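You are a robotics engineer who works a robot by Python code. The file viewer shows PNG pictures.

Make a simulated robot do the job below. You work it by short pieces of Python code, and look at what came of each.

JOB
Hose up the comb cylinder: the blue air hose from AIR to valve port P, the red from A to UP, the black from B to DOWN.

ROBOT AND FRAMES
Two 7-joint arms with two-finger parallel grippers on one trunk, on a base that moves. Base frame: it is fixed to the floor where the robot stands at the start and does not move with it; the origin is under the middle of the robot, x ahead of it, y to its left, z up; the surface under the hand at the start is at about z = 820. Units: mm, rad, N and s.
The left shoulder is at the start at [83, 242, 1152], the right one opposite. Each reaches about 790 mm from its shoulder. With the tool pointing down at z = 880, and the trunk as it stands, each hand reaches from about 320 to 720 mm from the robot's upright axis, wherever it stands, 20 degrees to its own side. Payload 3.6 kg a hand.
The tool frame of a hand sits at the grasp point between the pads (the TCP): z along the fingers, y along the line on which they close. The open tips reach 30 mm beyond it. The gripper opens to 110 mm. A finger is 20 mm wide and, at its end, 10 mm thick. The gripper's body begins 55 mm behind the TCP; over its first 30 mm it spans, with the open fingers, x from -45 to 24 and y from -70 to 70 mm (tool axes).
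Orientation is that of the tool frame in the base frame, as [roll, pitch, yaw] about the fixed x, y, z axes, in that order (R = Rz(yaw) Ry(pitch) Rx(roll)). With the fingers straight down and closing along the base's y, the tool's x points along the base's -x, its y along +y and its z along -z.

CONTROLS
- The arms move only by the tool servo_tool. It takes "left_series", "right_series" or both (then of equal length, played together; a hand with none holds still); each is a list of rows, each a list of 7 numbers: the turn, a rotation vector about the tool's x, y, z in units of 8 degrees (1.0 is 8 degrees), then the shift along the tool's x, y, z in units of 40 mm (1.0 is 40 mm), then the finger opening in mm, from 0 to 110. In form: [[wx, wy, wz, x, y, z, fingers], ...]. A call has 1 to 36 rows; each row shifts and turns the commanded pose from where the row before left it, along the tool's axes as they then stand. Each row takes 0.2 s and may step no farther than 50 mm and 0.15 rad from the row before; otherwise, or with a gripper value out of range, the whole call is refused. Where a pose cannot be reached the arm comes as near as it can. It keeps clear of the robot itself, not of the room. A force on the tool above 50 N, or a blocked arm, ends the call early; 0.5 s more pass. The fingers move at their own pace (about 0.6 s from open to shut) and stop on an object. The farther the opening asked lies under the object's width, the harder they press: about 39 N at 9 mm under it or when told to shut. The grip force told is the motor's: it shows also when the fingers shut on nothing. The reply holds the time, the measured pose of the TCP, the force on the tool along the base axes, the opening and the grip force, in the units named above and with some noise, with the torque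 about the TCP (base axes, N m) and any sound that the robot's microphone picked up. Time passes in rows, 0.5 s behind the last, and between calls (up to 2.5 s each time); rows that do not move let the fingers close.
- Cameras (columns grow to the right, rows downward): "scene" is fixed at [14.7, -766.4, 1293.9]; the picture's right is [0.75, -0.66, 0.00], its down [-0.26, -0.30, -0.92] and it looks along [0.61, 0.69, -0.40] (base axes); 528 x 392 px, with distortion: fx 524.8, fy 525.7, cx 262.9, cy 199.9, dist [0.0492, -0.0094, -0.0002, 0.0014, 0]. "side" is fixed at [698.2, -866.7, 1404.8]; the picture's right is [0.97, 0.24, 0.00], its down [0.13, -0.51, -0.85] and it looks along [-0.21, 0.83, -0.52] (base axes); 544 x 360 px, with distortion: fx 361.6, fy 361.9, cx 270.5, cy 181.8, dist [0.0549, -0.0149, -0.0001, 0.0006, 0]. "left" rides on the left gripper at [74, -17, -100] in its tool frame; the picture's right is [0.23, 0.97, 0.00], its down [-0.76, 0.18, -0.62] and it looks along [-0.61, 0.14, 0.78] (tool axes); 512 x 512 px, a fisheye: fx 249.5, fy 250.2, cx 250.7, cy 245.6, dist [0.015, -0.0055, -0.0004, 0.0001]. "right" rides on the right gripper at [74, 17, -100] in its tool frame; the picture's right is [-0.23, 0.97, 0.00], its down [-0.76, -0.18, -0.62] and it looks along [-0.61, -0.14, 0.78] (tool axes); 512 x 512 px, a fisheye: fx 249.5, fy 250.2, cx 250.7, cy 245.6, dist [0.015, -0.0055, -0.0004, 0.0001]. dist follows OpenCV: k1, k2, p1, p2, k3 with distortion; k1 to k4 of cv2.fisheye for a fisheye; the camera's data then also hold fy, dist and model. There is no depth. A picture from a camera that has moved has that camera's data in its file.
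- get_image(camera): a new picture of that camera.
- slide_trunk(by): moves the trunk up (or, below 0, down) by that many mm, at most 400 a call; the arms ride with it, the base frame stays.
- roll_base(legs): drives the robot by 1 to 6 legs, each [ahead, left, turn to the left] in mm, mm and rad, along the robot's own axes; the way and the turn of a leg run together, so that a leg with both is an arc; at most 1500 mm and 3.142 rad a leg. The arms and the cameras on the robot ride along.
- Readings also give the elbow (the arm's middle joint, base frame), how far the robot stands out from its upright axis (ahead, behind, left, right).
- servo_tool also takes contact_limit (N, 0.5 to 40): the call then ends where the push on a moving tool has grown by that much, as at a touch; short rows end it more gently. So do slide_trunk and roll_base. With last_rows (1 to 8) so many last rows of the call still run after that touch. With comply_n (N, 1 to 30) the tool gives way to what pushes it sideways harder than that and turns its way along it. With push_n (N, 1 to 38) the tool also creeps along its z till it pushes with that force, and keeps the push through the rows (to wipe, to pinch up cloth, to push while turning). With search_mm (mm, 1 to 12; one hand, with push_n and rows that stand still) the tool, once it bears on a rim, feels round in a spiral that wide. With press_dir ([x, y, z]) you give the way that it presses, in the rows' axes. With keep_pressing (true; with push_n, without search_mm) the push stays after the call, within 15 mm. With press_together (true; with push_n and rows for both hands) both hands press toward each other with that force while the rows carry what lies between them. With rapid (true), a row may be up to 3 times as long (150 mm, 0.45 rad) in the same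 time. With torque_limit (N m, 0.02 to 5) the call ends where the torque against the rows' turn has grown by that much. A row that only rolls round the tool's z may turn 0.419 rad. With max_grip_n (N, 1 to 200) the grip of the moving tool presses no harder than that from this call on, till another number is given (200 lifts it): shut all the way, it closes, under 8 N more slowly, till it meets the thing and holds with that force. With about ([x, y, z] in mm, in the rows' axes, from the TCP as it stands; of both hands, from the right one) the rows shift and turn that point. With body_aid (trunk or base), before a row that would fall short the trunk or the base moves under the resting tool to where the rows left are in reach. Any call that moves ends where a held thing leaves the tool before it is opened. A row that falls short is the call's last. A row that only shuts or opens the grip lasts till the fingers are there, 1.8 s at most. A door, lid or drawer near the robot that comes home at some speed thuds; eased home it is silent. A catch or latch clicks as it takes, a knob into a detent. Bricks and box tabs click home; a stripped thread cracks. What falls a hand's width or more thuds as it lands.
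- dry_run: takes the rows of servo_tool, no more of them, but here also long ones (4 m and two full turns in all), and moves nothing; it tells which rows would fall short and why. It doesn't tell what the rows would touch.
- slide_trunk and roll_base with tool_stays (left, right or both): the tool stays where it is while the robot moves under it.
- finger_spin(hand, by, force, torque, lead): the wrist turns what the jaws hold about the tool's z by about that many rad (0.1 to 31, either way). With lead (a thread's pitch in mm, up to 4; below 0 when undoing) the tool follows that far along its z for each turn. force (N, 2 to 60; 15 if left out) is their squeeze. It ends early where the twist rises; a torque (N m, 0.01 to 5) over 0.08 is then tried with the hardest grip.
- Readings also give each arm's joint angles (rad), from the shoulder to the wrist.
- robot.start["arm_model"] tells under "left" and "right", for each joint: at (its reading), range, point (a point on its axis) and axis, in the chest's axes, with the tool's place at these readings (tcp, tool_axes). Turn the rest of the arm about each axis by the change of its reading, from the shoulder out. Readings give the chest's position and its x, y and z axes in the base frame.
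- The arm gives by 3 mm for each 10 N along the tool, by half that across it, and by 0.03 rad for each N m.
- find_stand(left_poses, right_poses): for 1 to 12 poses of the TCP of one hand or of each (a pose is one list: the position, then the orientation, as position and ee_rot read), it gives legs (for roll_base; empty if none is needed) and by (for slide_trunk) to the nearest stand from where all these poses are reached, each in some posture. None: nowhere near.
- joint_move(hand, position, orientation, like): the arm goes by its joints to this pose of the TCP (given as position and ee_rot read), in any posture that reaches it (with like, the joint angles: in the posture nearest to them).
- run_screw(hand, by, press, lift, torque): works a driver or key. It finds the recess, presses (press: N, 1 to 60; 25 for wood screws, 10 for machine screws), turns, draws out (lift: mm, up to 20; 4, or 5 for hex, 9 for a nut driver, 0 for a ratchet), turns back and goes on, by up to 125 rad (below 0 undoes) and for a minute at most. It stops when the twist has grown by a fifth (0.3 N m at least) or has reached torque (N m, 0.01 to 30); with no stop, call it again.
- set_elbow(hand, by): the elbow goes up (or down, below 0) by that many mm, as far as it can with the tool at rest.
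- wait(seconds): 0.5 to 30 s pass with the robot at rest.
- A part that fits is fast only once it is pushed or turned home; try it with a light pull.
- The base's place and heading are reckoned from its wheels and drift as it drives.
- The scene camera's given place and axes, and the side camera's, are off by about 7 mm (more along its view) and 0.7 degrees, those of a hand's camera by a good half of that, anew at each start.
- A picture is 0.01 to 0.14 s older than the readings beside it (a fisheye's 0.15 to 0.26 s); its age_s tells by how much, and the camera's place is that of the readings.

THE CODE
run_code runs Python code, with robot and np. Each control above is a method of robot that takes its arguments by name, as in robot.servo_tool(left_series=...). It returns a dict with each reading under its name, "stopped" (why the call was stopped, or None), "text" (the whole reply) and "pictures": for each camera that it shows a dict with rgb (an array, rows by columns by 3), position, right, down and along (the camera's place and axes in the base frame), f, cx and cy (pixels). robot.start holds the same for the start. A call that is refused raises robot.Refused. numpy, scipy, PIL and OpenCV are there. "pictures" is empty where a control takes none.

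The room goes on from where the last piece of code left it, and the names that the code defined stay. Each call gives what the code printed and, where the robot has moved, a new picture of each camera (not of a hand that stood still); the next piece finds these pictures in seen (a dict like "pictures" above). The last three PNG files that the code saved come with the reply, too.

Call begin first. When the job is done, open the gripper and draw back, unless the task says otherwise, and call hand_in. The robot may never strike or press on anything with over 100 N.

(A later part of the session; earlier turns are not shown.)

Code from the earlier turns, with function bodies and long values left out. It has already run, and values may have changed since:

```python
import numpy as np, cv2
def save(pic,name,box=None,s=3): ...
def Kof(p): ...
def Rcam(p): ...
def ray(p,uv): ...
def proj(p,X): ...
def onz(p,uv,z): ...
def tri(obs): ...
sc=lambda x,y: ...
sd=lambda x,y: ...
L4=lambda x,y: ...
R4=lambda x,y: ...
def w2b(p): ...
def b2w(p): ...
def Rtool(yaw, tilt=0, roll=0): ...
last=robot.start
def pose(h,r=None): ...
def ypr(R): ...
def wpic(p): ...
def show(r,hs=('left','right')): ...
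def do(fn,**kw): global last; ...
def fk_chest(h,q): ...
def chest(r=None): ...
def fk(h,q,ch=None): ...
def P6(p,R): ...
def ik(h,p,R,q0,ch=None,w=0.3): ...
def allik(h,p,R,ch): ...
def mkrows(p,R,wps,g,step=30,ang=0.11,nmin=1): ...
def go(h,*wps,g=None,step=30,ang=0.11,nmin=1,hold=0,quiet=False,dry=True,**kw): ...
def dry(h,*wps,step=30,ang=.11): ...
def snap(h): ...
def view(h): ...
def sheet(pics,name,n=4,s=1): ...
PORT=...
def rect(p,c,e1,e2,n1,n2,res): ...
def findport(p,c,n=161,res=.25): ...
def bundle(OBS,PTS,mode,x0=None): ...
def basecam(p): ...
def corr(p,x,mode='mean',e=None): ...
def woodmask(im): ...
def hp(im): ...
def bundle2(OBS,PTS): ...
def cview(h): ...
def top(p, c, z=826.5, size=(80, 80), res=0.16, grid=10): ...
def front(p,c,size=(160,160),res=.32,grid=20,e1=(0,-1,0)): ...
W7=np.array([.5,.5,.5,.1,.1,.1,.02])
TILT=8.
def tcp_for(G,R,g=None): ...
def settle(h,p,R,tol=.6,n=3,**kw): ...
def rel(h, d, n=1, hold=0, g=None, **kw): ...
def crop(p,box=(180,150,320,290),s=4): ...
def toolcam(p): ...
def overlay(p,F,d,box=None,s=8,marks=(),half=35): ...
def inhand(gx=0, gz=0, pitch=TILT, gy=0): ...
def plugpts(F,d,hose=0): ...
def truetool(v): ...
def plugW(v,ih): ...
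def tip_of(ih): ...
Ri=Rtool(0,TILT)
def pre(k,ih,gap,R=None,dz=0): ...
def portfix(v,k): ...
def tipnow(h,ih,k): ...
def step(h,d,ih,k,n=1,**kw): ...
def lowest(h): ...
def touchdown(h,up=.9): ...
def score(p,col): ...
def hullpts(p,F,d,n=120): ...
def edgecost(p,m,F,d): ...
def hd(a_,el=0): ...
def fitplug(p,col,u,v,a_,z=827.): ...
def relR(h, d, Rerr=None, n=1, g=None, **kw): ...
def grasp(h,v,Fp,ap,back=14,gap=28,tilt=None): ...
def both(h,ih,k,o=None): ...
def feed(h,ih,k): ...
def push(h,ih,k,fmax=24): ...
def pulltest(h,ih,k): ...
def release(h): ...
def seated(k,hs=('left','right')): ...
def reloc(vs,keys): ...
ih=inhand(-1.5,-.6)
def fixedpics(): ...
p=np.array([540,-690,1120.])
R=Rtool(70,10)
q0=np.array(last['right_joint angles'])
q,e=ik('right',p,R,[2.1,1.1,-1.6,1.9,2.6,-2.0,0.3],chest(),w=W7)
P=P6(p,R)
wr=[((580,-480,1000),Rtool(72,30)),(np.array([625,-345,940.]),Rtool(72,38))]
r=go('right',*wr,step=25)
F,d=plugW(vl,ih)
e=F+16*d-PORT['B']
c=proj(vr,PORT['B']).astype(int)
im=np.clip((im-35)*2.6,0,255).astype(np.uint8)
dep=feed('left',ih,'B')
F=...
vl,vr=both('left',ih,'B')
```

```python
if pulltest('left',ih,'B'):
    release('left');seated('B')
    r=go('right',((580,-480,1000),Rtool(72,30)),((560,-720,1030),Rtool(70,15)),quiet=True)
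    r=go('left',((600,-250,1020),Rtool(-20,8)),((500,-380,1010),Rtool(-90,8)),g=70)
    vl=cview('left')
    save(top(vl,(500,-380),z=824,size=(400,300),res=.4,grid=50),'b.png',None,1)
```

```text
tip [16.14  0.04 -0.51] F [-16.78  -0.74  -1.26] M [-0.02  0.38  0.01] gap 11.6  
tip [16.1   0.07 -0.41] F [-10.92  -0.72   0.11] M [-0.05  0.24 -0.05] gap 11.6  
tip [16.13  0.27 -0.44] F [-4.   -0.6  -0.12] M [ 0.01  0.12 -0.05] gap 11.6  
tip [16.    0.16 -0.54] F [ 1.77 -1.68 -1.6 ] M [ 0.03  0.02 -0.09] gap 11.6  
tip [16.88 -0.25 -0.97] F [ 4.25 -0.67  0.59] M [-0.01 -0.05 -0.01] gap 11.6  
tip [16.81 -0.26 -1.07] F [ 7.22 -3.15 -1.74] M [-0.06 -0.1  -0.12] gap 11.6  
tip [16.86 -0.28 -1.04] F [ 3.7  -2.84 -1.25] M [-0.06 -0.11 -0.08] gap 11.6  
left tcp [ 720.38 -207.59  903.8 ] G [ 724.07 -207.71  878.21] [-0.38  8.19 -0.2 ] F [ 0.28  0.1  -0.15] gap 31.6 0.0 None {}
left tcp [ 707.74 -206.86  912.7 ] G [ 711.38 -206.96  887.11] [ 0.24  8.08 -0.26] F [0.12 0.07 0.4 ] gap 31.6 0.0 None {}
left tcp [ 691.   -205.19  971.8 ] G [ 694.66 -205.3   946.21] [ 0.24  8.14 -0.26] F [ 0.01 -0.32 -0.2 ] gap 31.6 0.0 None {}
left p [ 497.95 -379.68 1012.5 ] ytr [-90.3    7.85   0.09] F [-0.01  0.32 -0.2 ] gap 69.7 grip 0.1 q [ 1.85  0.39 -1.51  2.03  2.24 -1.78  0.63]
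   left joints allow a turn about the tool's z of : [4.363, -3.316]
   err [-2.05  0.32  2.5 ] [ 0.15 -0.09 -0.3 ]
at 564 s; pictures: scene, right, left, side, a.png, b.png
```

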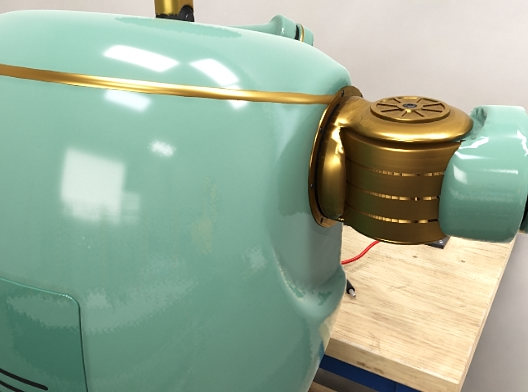

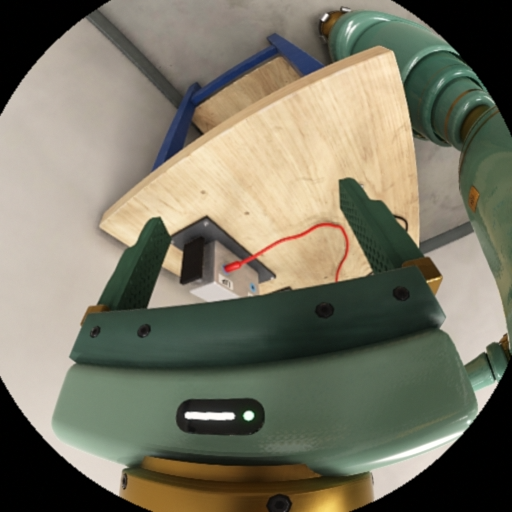

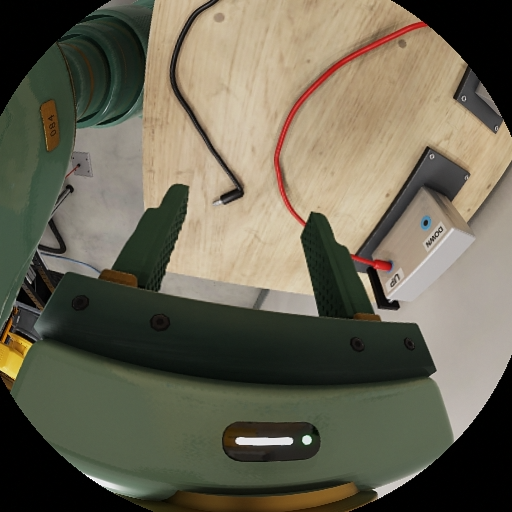

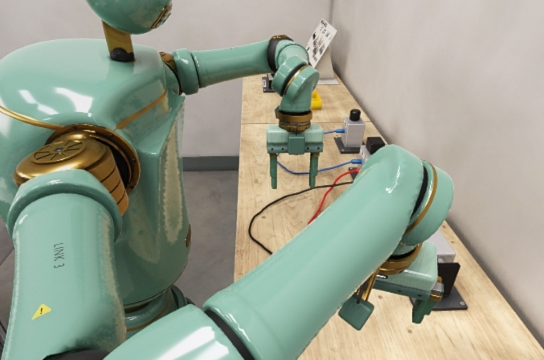

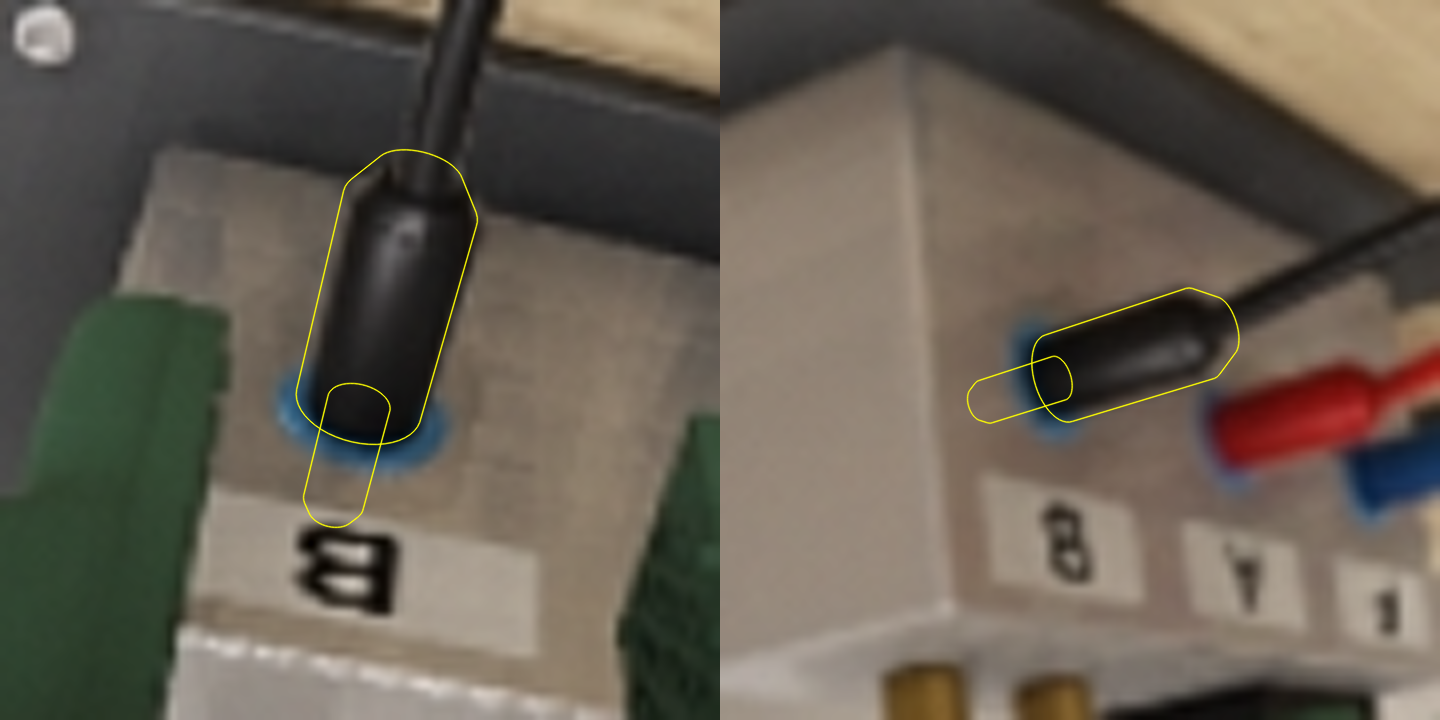

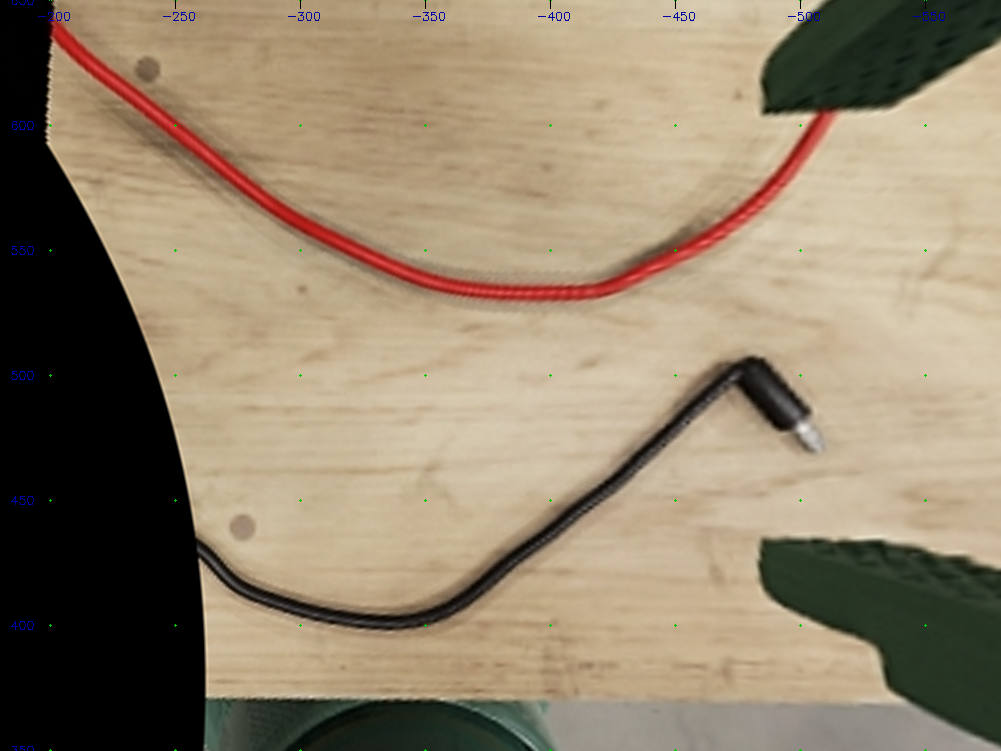

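```python
Fp,ap=fitplug(vl,'black',482,-497,-139)
Rg=Rtool(ap,TILT);G=Fp-14*hd(ap)
dry('left',(tcp_for(G+[0,0,90],Rg),Rg),(tcp_for(G,Rg),Rg),(np.array([520,-470,940.]),Rtool(-70,8)),(np.array([620,-430,930.]),Rtool(-10,8)),(pre('DOWN',ih,20),Ri),(pre('DOWN',ih,-26),Ri))
q=np.array(last['left_joint angles'])
for p_,R_ in [(tcp_for(G,Rg),Rg),(np.array([520,-470,940.]),Rtool(-70,8)),(pre('DOWN',ih,-26),Ri)]:
    q,e=ik('left',p_,R_,q,chest(),w=W7);print(q,e)
```

```text
plug [ 482.68 -494.91 -135.92] -0.65
every row is in reach
[ 1.56  0.02 -1.72  1.6   1.94 -1.58 -0.31] 0.0004624885306330314
[ 1.7   0.09 -1.6   1.74  1.98 -1.71  0.96] 0.00013287101865279072
[ 1.65 -0.09 -1.61  0.79  1.92 -1.67  1.41] 0.000499590910977569
at 564 s; pictures: scene, side
```

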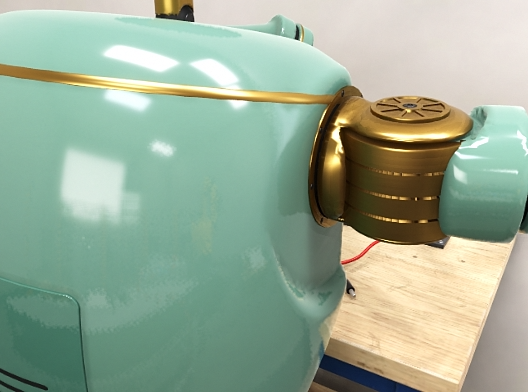

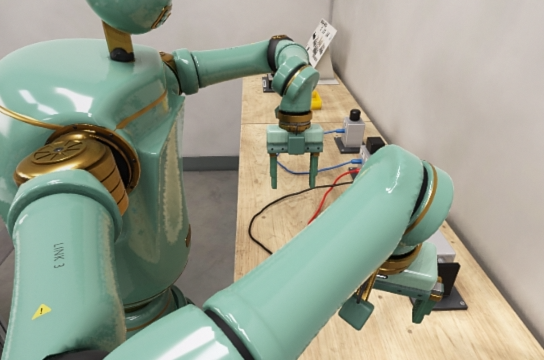

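```python
go('left',(tcp_for(G+[0,0,110],Rg),Rg),(tcp_for(G+[0,0,50],Rg),Rg),g=44)
vl=cview('left');Fp,ap=fitplug(vl,'black',*Fp[:2],ap)
Rg=Rtool(ap,TILT);G=Fp-13*hd(ap)
go('left',(tcp_for(G+[0,0,18],Rg),Rg),step=15)
v1=cview('left');Fp2,ap2=fitplug(v1,'black',*Fp[:2],ap)
sheet([overlay(vl,Fp,hd(ap)),overlay(v1,Fp2,hd(ap2)),cv2.resize(top(v1,Fp2-15*hd(ap2),z=825),(560,560))],'a.png',3)
```

```text
left p [ 496.43 -483.15  900.5 ] ytr [-135.7     8.02   -0.43] F [0.63 0.02 1.2 ] gap 43.7 grip 0.0 q [ 1.49  0.02 -1.5   1.64  2.02 -1.89 -0.16]
   left joints allow a turn about the tool's z of : [3.142, -4.014]
   err [ 1.11 -0.48 -2.1 ] [0.29 0.32 0.23]
plug [ 484.29 -494.17 -137.49] -0.64
left p [ 496.76 -483.78  867.  ] ytr [-137.54    7.62   -0.09] F [-0.17  0.47  0.5 ] gap 43.7 grip 0.1 q [ 1.41  0.02 -1.52  1.61  1.93 -1.85 -0.23]
   left joints allow a turn about the tool's z of : [2.967, -4.014]
   err [ 0.24 -0.82 -3.6 ] [ 0.32 -0.22 -0.05]
plug [ 484.69 -493.57 -137.66] -0.63
at 568 s; pictures: scene, left, side, a.png
```

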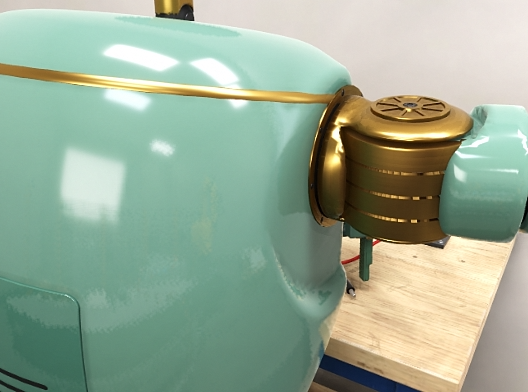

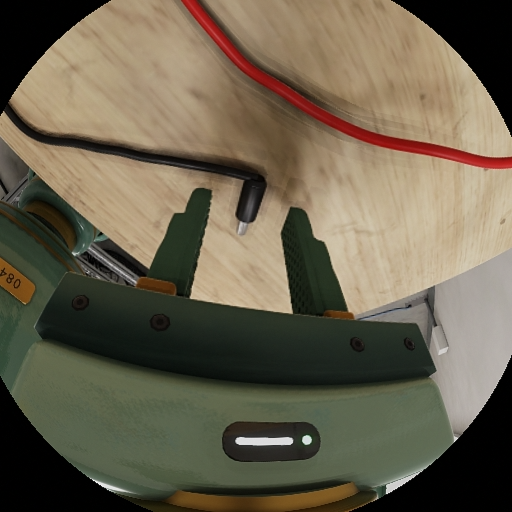

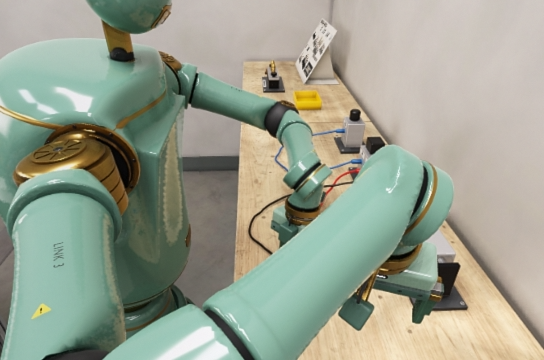

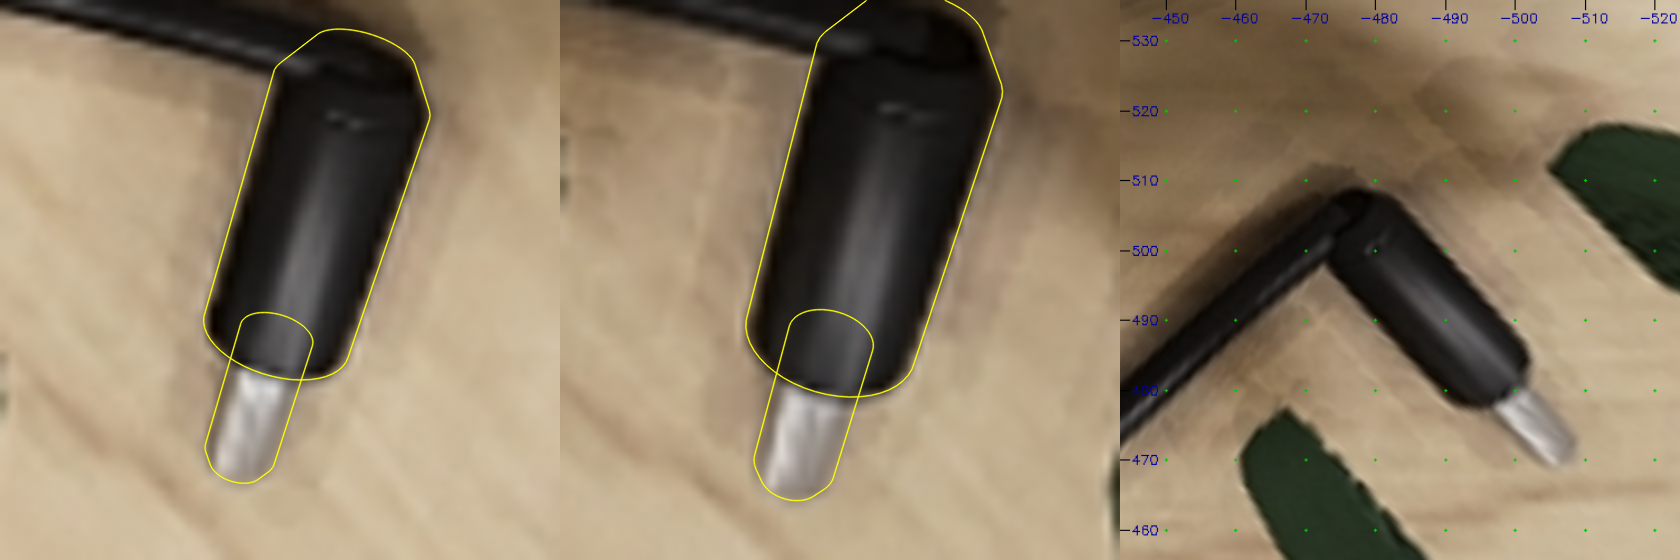

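```python
va,vb=grasp('left',v1,Fp2,ap2,back=13.3)
ih=inhand(-2,-.6)
sheet([overlay(toolcam(va),*ih,half=40,s=8),overlay(toolcam(vb),*ih,half=40,s=8)],'a.png',2)
```

```text
corr [1.72 0.53 0.  ] [-0.27  0.18 -0.16]
left tcp [ 496.92 -481.21  857.  ] G [ 494.23 -483.73  831.41] [-137.51    8.19    0.09] F [ 0.77 -0.23 -0.1 ] gap 27.9 0.0 None {}
left tcp [ 496.75 -480.74  850.3 ] G [ 494.01 -483.28  824.72] [-137.52    8.31    0.03] F [ 0.42 -1.7   2.3 ] gap 27.8 0.2 stopped in row 11 (left hand): the force on the tool changed by as much as was asked; the commanded pose now lies on the row's line, as far along as the tool got {}
lowest at touch 819.1558293193782
left tcp [ 496.78 -480.65  850.4 ] G [ 494.03 -483.18  824.82] [-137.52    8.31    0.03] F [-0.13  0.15  0.44] gap 27.9 0.0 None {}
left tcp [ 496.38 -481.26  851.1 ] G [ 493.62 -483.77  825.52] [-137.53    8.31   -0.03] F [ 0.32 -0.2  -0.04] gap 17.8 0.0 None {}
left tcp [ 496.52 -481.51  851.6 ] G [ 493.75 -484.02  826.02] [-137.53    8.31   -0.03] F [-0.04 -0.12  0.23] gap 11.5 39.2 None {}
left tcp [ 497.36 -481.14  881.6 ] G [ 494.6  -483.65  856.02] [-137.53    8.31   -0.03] F [-0.07  0.44  0.3 ] gap 11.5 39.1 None {}
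at 578 s; pictures: scene, left, side, a.png
```

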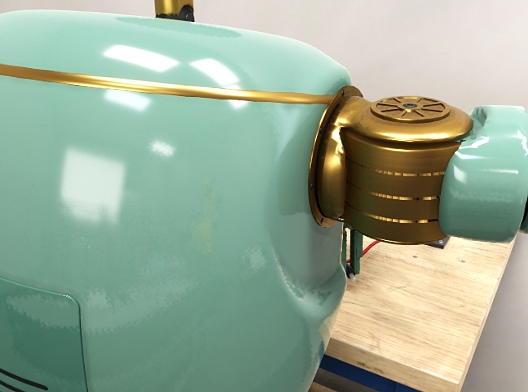

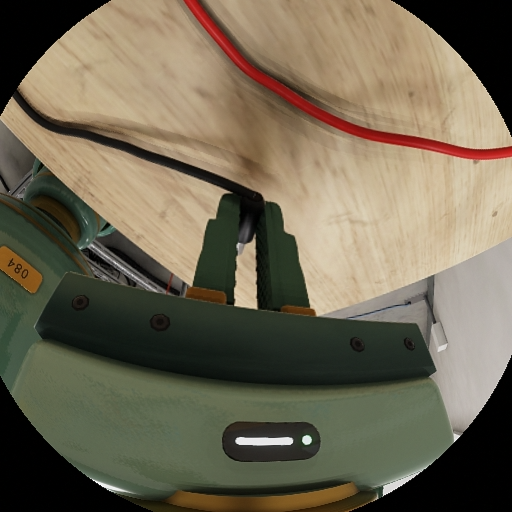

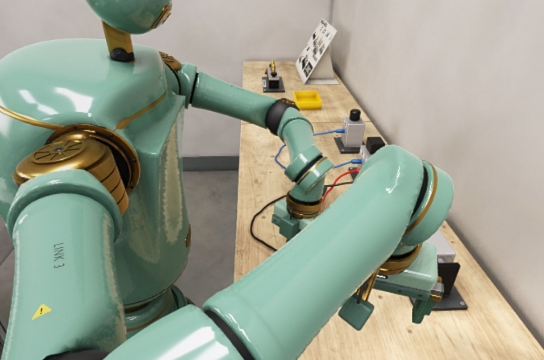

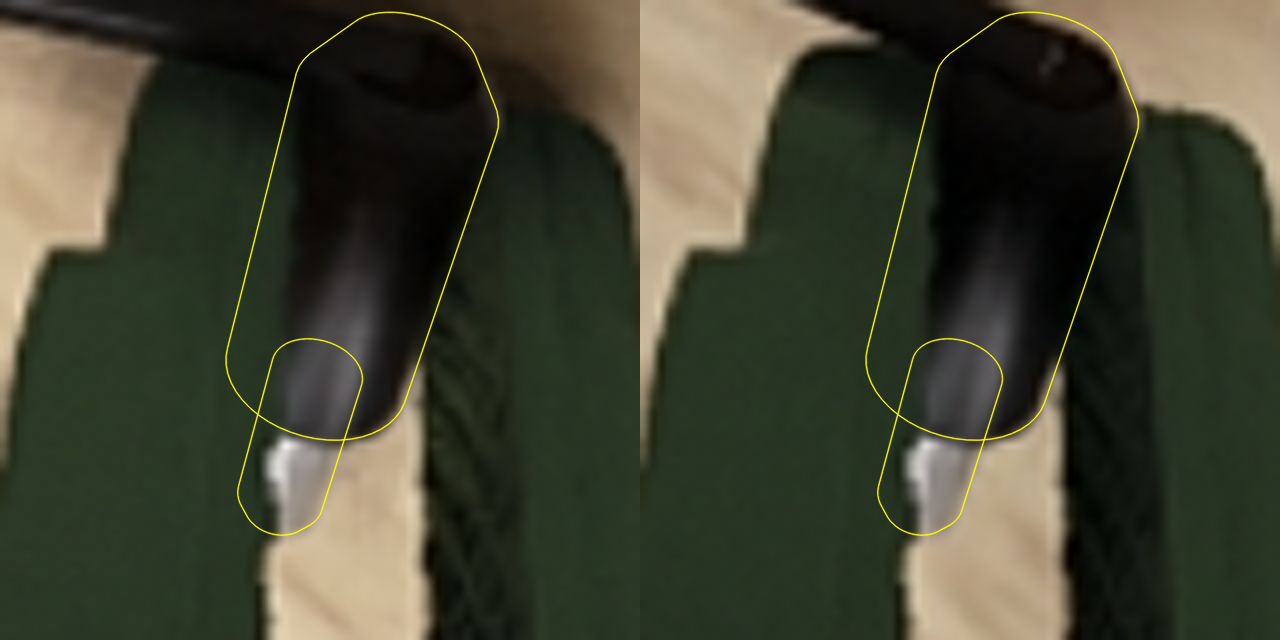

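```python
ws=[(np.array([505,-475,945.]),Rtool(-80,8)),(np.array([600,-440,950.]),Rtool(-15,8)),(pre('DOWN',ih,55,dz=12),Ri),(pre('DOWN',ih,20),Ri)]
dry('left',*ws)
r=go('left',*ws,step=15,ang=.1)
wr=[((590,-640,990),Rtool(72,30)),(np.array([625,-560,942.]),Rtool(72,38))];dry('right',*wr)
r=go('right',*wr,step=25)
vl=cview('left');F,d=plugW(vl,ih);e=F+16*d-PORT['DOWN'];print(e)
rel('left',np.array([-6,0.5,0.3])-e,n=4,hold=1)
def enh(v,k,name='b.png'):
    c=proj(v,PORT[k]).astype(int)
    im=crop(v,(c[0]-15,c[1]-18,c[0]+30,c[1]+14),16).astype(float);im=np.clip((im-35)*2.0,0,255).astype(np.uint8);save(im,name,None,1)
vl,vr=both('left',ih,'DOWN');enh(vr,'DOWN')
```

```text
every row is in reach
left p [ 684.77 -417.45  903.6 ] ytr [-0.53  7.91 -0.09] F [ 0.92  0.97 -1.5 ] gap 11.5 grip 39.0 q [ 1.71  0.04 -1.73  1.15  1.96 -1.61  1.61]
   left joints allow a turn about the tool's z of : [4.712, -1.745]
   err [ 0.46 -0.11 -0.75] [-0.09  0.09 -0.53]
every row is in reach
right p [ 626.99 -558.21  941.1 ] ytr [72.3  37.93 -0.07] F [0.82 0.27 0.9 ] gap 109.7 grip 0.1 q [ 1.46  0.95 -1.4   1.87  1.97 -1.11 -0.15]
   right joints allow a turn about the tool's z of : [3.84, -2.967]
   err [ 1.99  1.79 -0.9 ] [-0.09 -0.05  0.3 ]
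[-19.5   -0.24  -0.2 ]
left tcp [ 697.41 -415.77  904.7 ] G [ 701.   -415.82  879.1 ] [-0.19  7.96 -0.09] F [-0.29  0.09  0.1 ] gap 11.5 38.9 None {}
tip-port [-6.68  0.72  0.04] [57.3  -0.12  0.01]
at 590 s; pictures: scene, right, left, side, a.png, b.png
```

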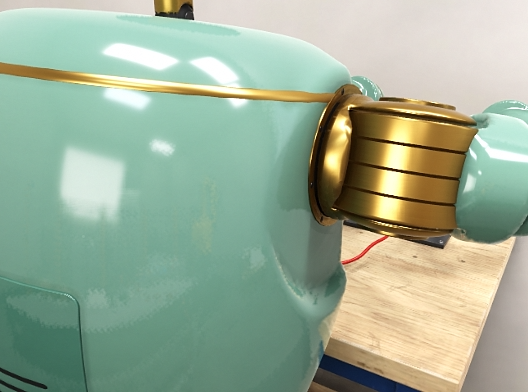

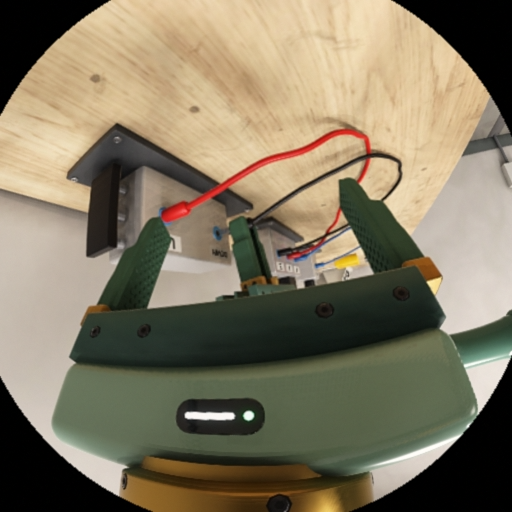

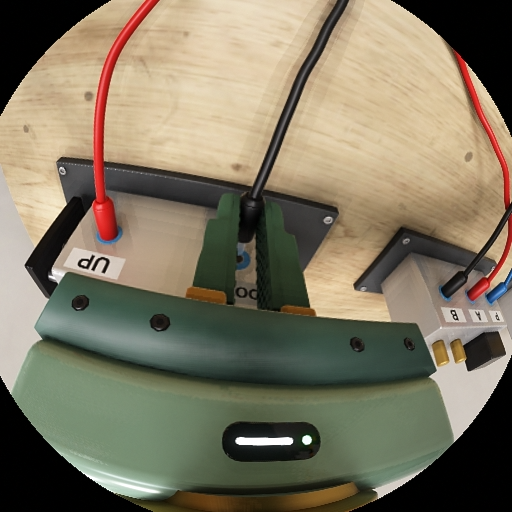

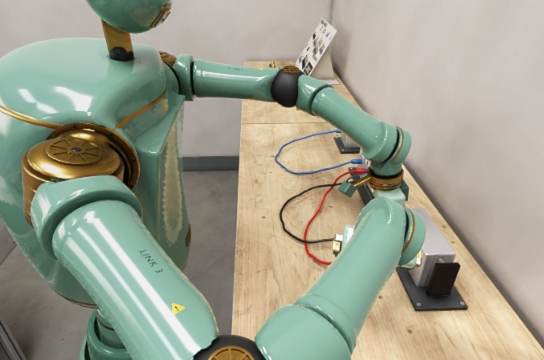

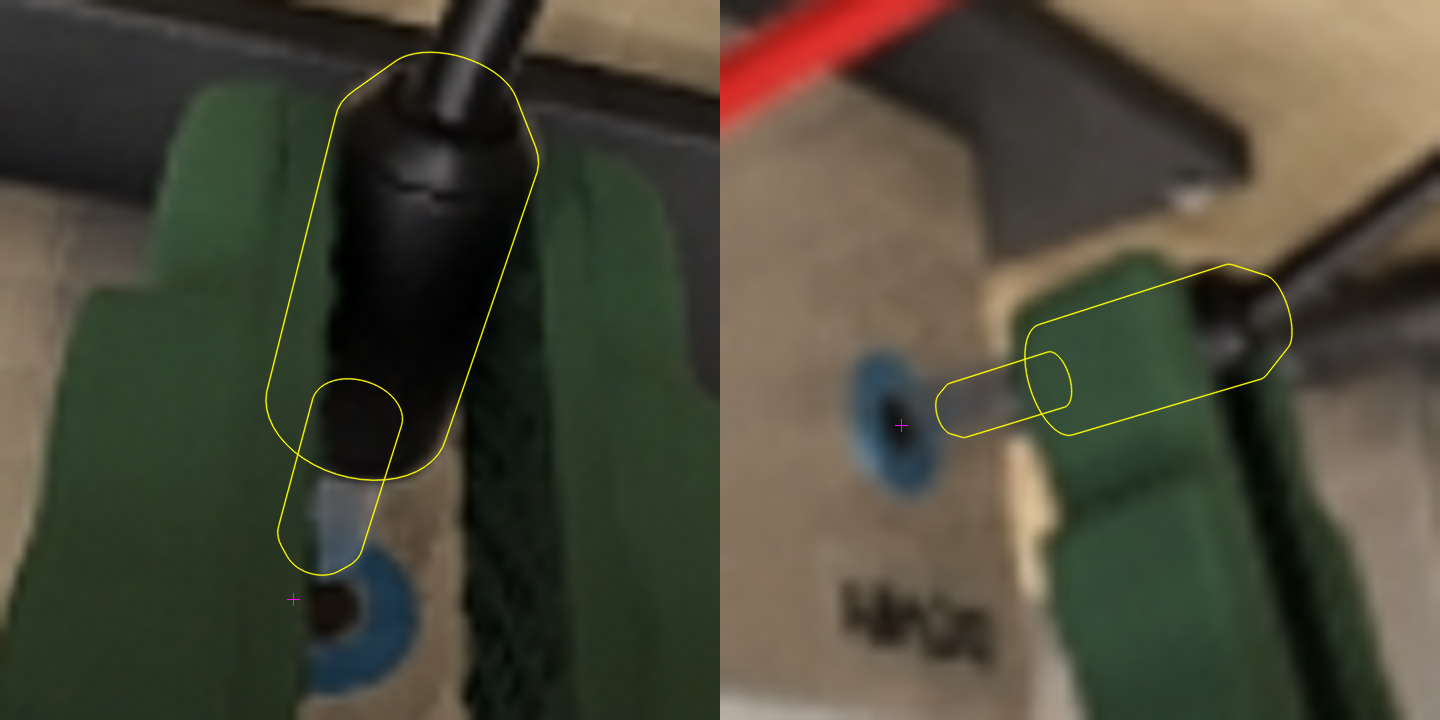

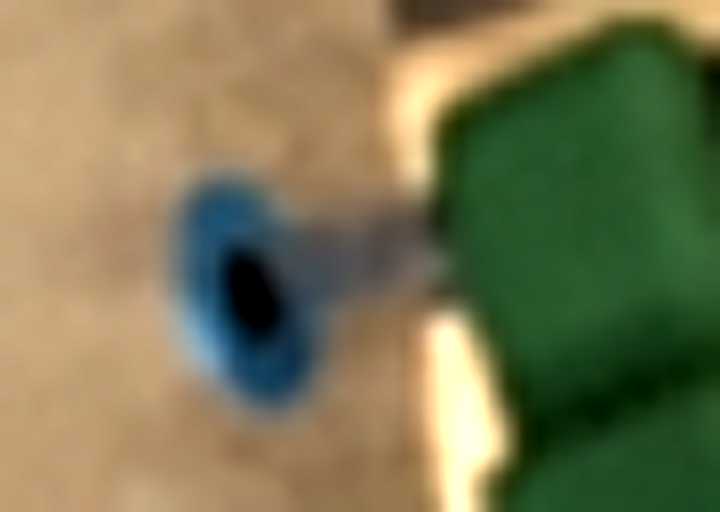

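```python
rel('left',[2,2.1,-.1],n=2,hold=1)
vl,vr=both('left',ih,'DOWN');enh(vr,'DOWN')
```

```text
left tcp [ 699.5  -415.78  903.8 ] G [ 703.13 -415.83  878.21] [-0.19  8.08 -0.09] F [-0.04 -0.82  0.5 ] gap 11.5 39.2 None {}
tip-port [-5.08  0.91 -0.48] [57.3  -0.16  0.04]
at 591 s; pictures: scene, side, a.png, b.png
```

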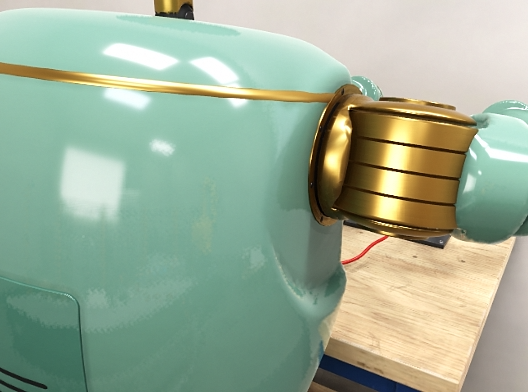

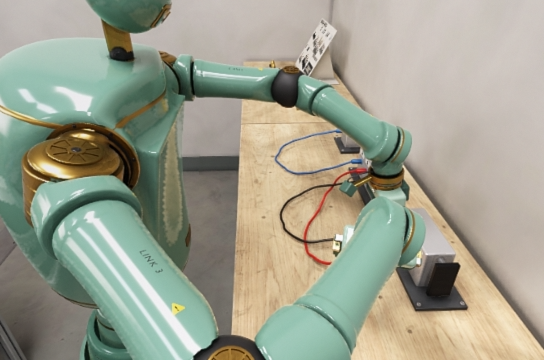

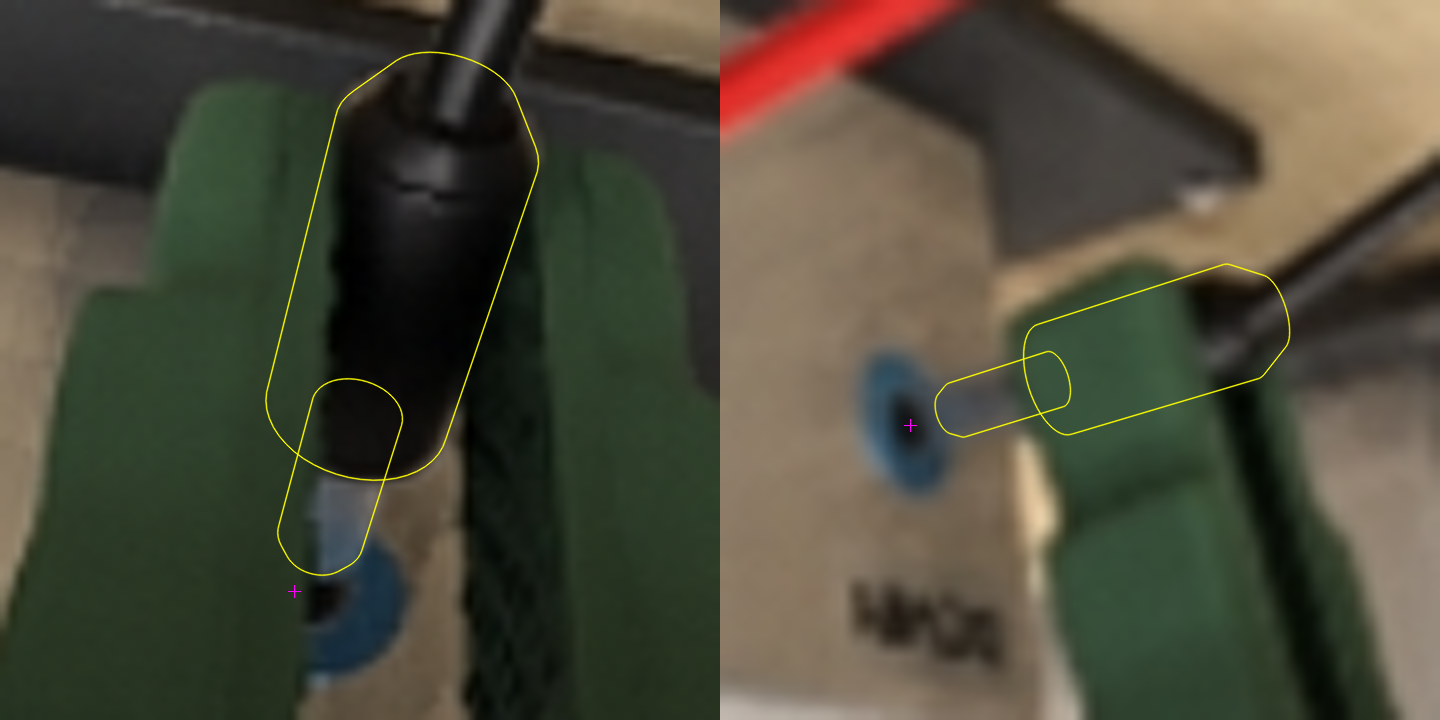

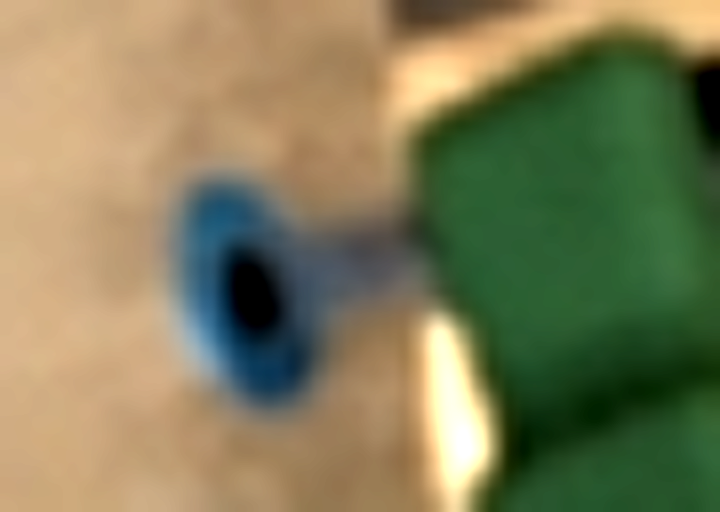

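```python
rel('left',[0,0.6,-0.2],n=1)
dep=feed('left',ih,'DOWN')
if dep>3.5: sn,F=push('left',ih,'DOWN')
vl,vr=both('left',ih,'DOWN')
```

```text
left tcp [ 699.32 -414.68  902.8 ] G [ 702.95 -414.73  877.21] [-0.19  8.08 -0.09] F [-0.27  0.82  0.1 ] gap 11.5 38.7 None {}
left tcp [ 708.69 -415.14  903.8 ] G [ 712.14 -415.28  878.18] [-0.33  7.68 -0.26] F [-0.53 -1.41  1.2 ] gap 11.5 39.0 stopped in row 13 (left hand): the force on the tool changed by as much as was asked; the commanded pose now lies on the row's line, as far along as the tool got {}
[ 4.24  1.89 -0.74] None
tip [ 4.46  1.94 -0.57] F [-5.13 -1.48  1.56] M [-0.03  0.07 -0.08] gap 11.5  
tip [5.3  1.11 0.49] F [-3.73 -2.57 -0.34] M [-0.06  0.08 -0.11] gap 11.5  
tip [7.38 1.04 1.13] F [-3.6  -2.45 -0.37] M [-0.05  0.11 -0.06] gap 11.5  
tip [9.19 0.38 0.56] F [-6.25 -0.88 -0.11] M [-0.04  0.15 -0.05] gap 11.5  
tip [10.2   0.41  0.79] F [-8.35 -0.29 -0.03] M [-0.04  0.25 -0.03] gap 11.5  
tip [10.64  0.33  0.86] F [-10.42  -1.23  -2.21] M [-0.05  0.36 -0.05] gap 11.5  
tip [11.15 -0.61  1.06] F [-14.56   0.67  -0.4 ] M [0.02 0.4  0.03] gap 11.5  
tip [15.    0.53 -1.37] F [-11.48   0.39  -0.31] M [0.01 0.29 0.03] gap 11.5  {'heard': 'snap'}
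tip [16.81  0.48  0.86] F [-12.14  -0.01  -1.96] M [-0.01  0.34  0.01] gap 11.5  
tip [17.01  0.43  0.86] F [-15.93   0.69  -0.5 ] M [0.03 0.31 0.02] gap 11.5  
tip [16.93  0.55  0.76] F [-20.19   2.09   1.54] M [0.04 0.37 0.08] gap 11.5  
tip-port [15.48  0.71  0.26] [57.29 -0.42 -0.7 ]
at 608 s; pictures: scene, left, side, a.png
```

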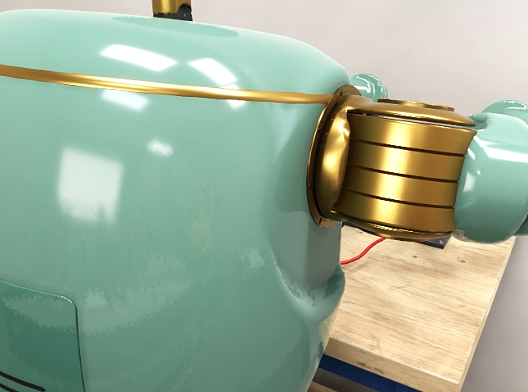

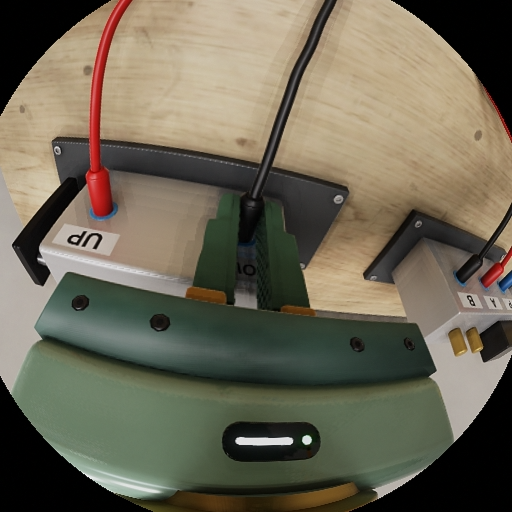

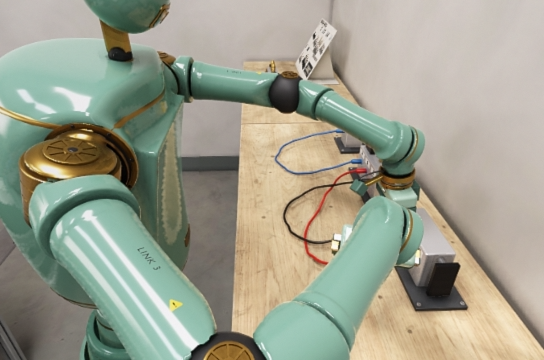

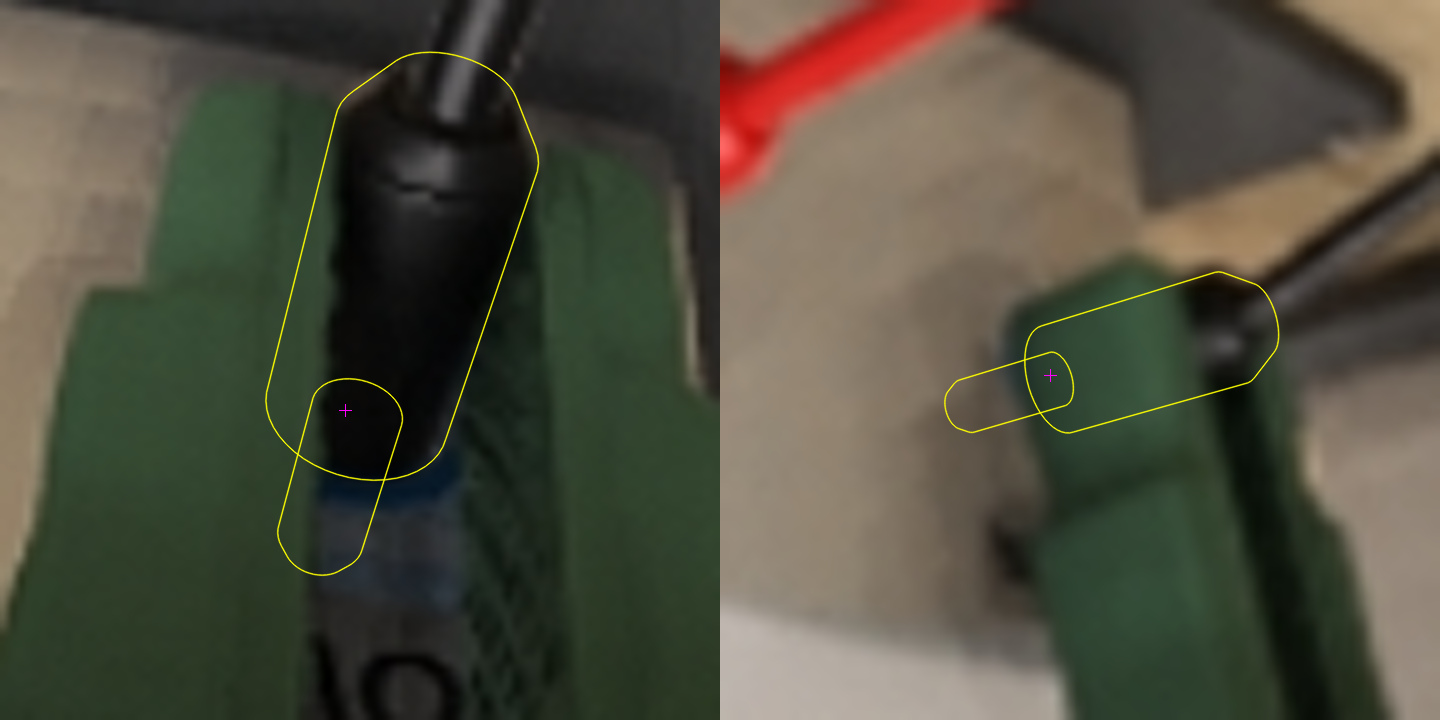

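```python
ok=pulltest('left',ih,'DOWN');print(ok)
if ok:
    release('left');seated('DOWN')
```

```text
tip [16.94  0.58  0.76] F [-13.92  -0.99   1.29] M [ 0.    0.25 -0.01] gap 11.5  
tip [16.99  0.55  0.79] F [-5.99 -1.15  1.09] M [-0.04  0.08  0.  ] gap 11.5  
tip [16.95  0.61  0.76] F [ 0.06 -2.52  0.4 ] M [-0.06  0.02 -0.09] gap 11.5  
tip [16.97  0.51  0.93] F [ 4.04 -4.55 -1.  ] M [-0.13 -0.06 -0.08] gap 11.5  
tip [16.93  0.54  0.9 ] F [ 5.85 -4.3  -0.24] M [-0.09 -0.09 -0.07] gap 11.5  
tip [14.84  1.15 -0.24] F [ 9.49 -3.08 -0.76] M [-0.08 -0.19 -0.05] gap 11.5  
tip [14.89  1.12 -0.2 ] F [ 3.78 -1.93  0.17] M [-0.07 -0.09 -0.07] gap 11.5  
True
left tcp [ 718.93 -415.87  904.3 ] G [ 722.71 -415.94  878.73] [-0.48  8.42 -0.09] F [ 0.3  -0.38  0.07] gap 31.6 0.1 None {}
left tcp [ 709.33 -416.8   913.  ] G [ 713.12 -416.85  887.43] [-0.47  8.42 -0.03] F [ 0.41 -0.02  0.6 ] gap 31.6 0.0 None {}
left tcp [ 690.5  -416.17  974.  ] G [ 694.13 -416.39  948.41] [-0.53  8.08 -0.43] F [-0.97 -0.44  0.1 ] gap 31.6 0.1 None {}
at 621 s; pictures: scene, left, side, a.png
```

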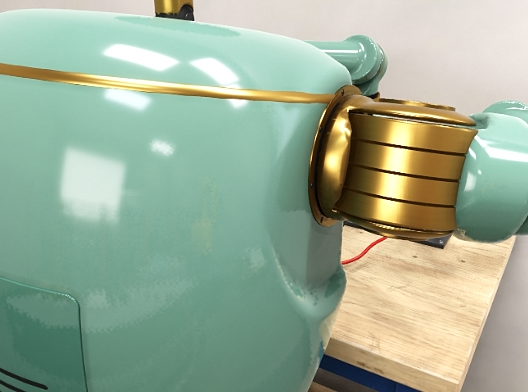

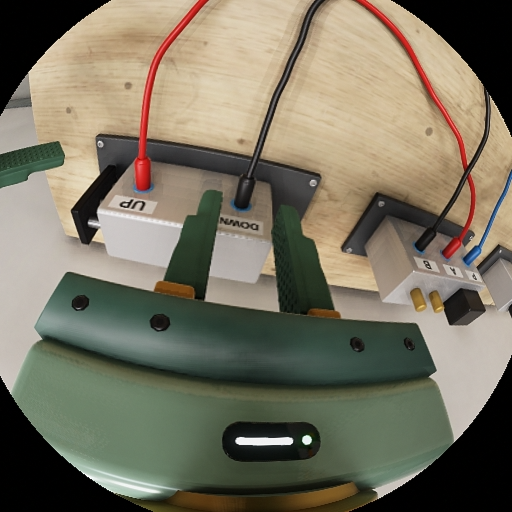

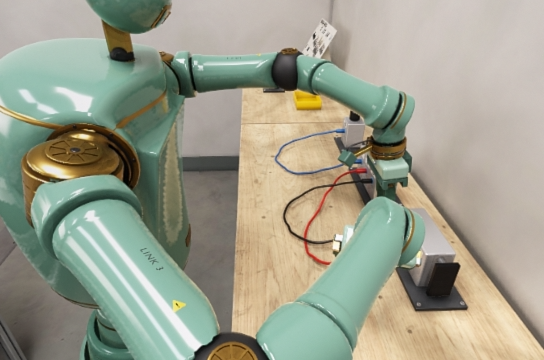

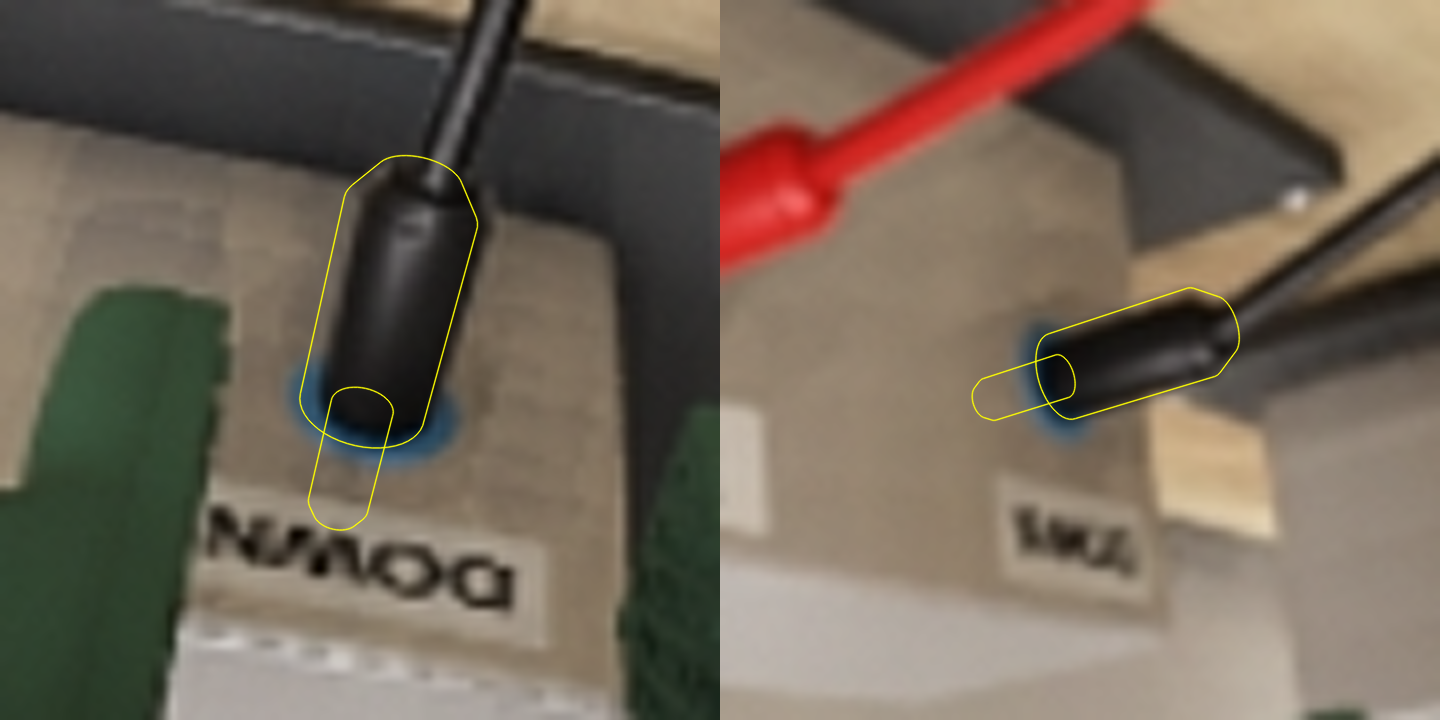

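```python
r=go('right',((590,-640,1000),Rtool(60,28)),((530,-620,1130),Rtool(10,5)),quiet=True)
r=go('left',((620,-350,1040),Rtool(0,8)),g=110,quiet=True)
r=go('left',((620,-150,1010),Rtool(0,12)),quiet=True)
vf=cview('left')
r=go('left',((530,-180,1130),Rtool(0,5)),quiet=True)
r=do(robot.roll_base,legs=[[-80,0,0],[0,360,0]]);show(r);print(r.get('heard'))
r=do(robot.wait,seconds=3)
scp,sdp=fixedpics()
save(scp,'a.png',(90,105,470,300),4)
save(vf,'b.png',(0,60,512,320),3)
```

```text
left p [ 451.12  185.41 1129.8 ] ytr [-0.    5.16  0.03] F [-1.01  0.1   0.  ] gap 109.8 grip 0.0 q [ 2.34  0.91 -1.7   2.07  2.65 -2.04  1.85]
right p [ 450.06 -253.46 1129.2 ] ytr [ 9.79  4.98 -0.03] F [ 0.1  -0.35  0.4 ] gap 109.7 grip 0.0 q [ 2.35  0.92 -1.72  2.05  2.65 -2.02  1.62]
None
at 636 s; pictures: scene, right, left, side, a.png, b.png
```

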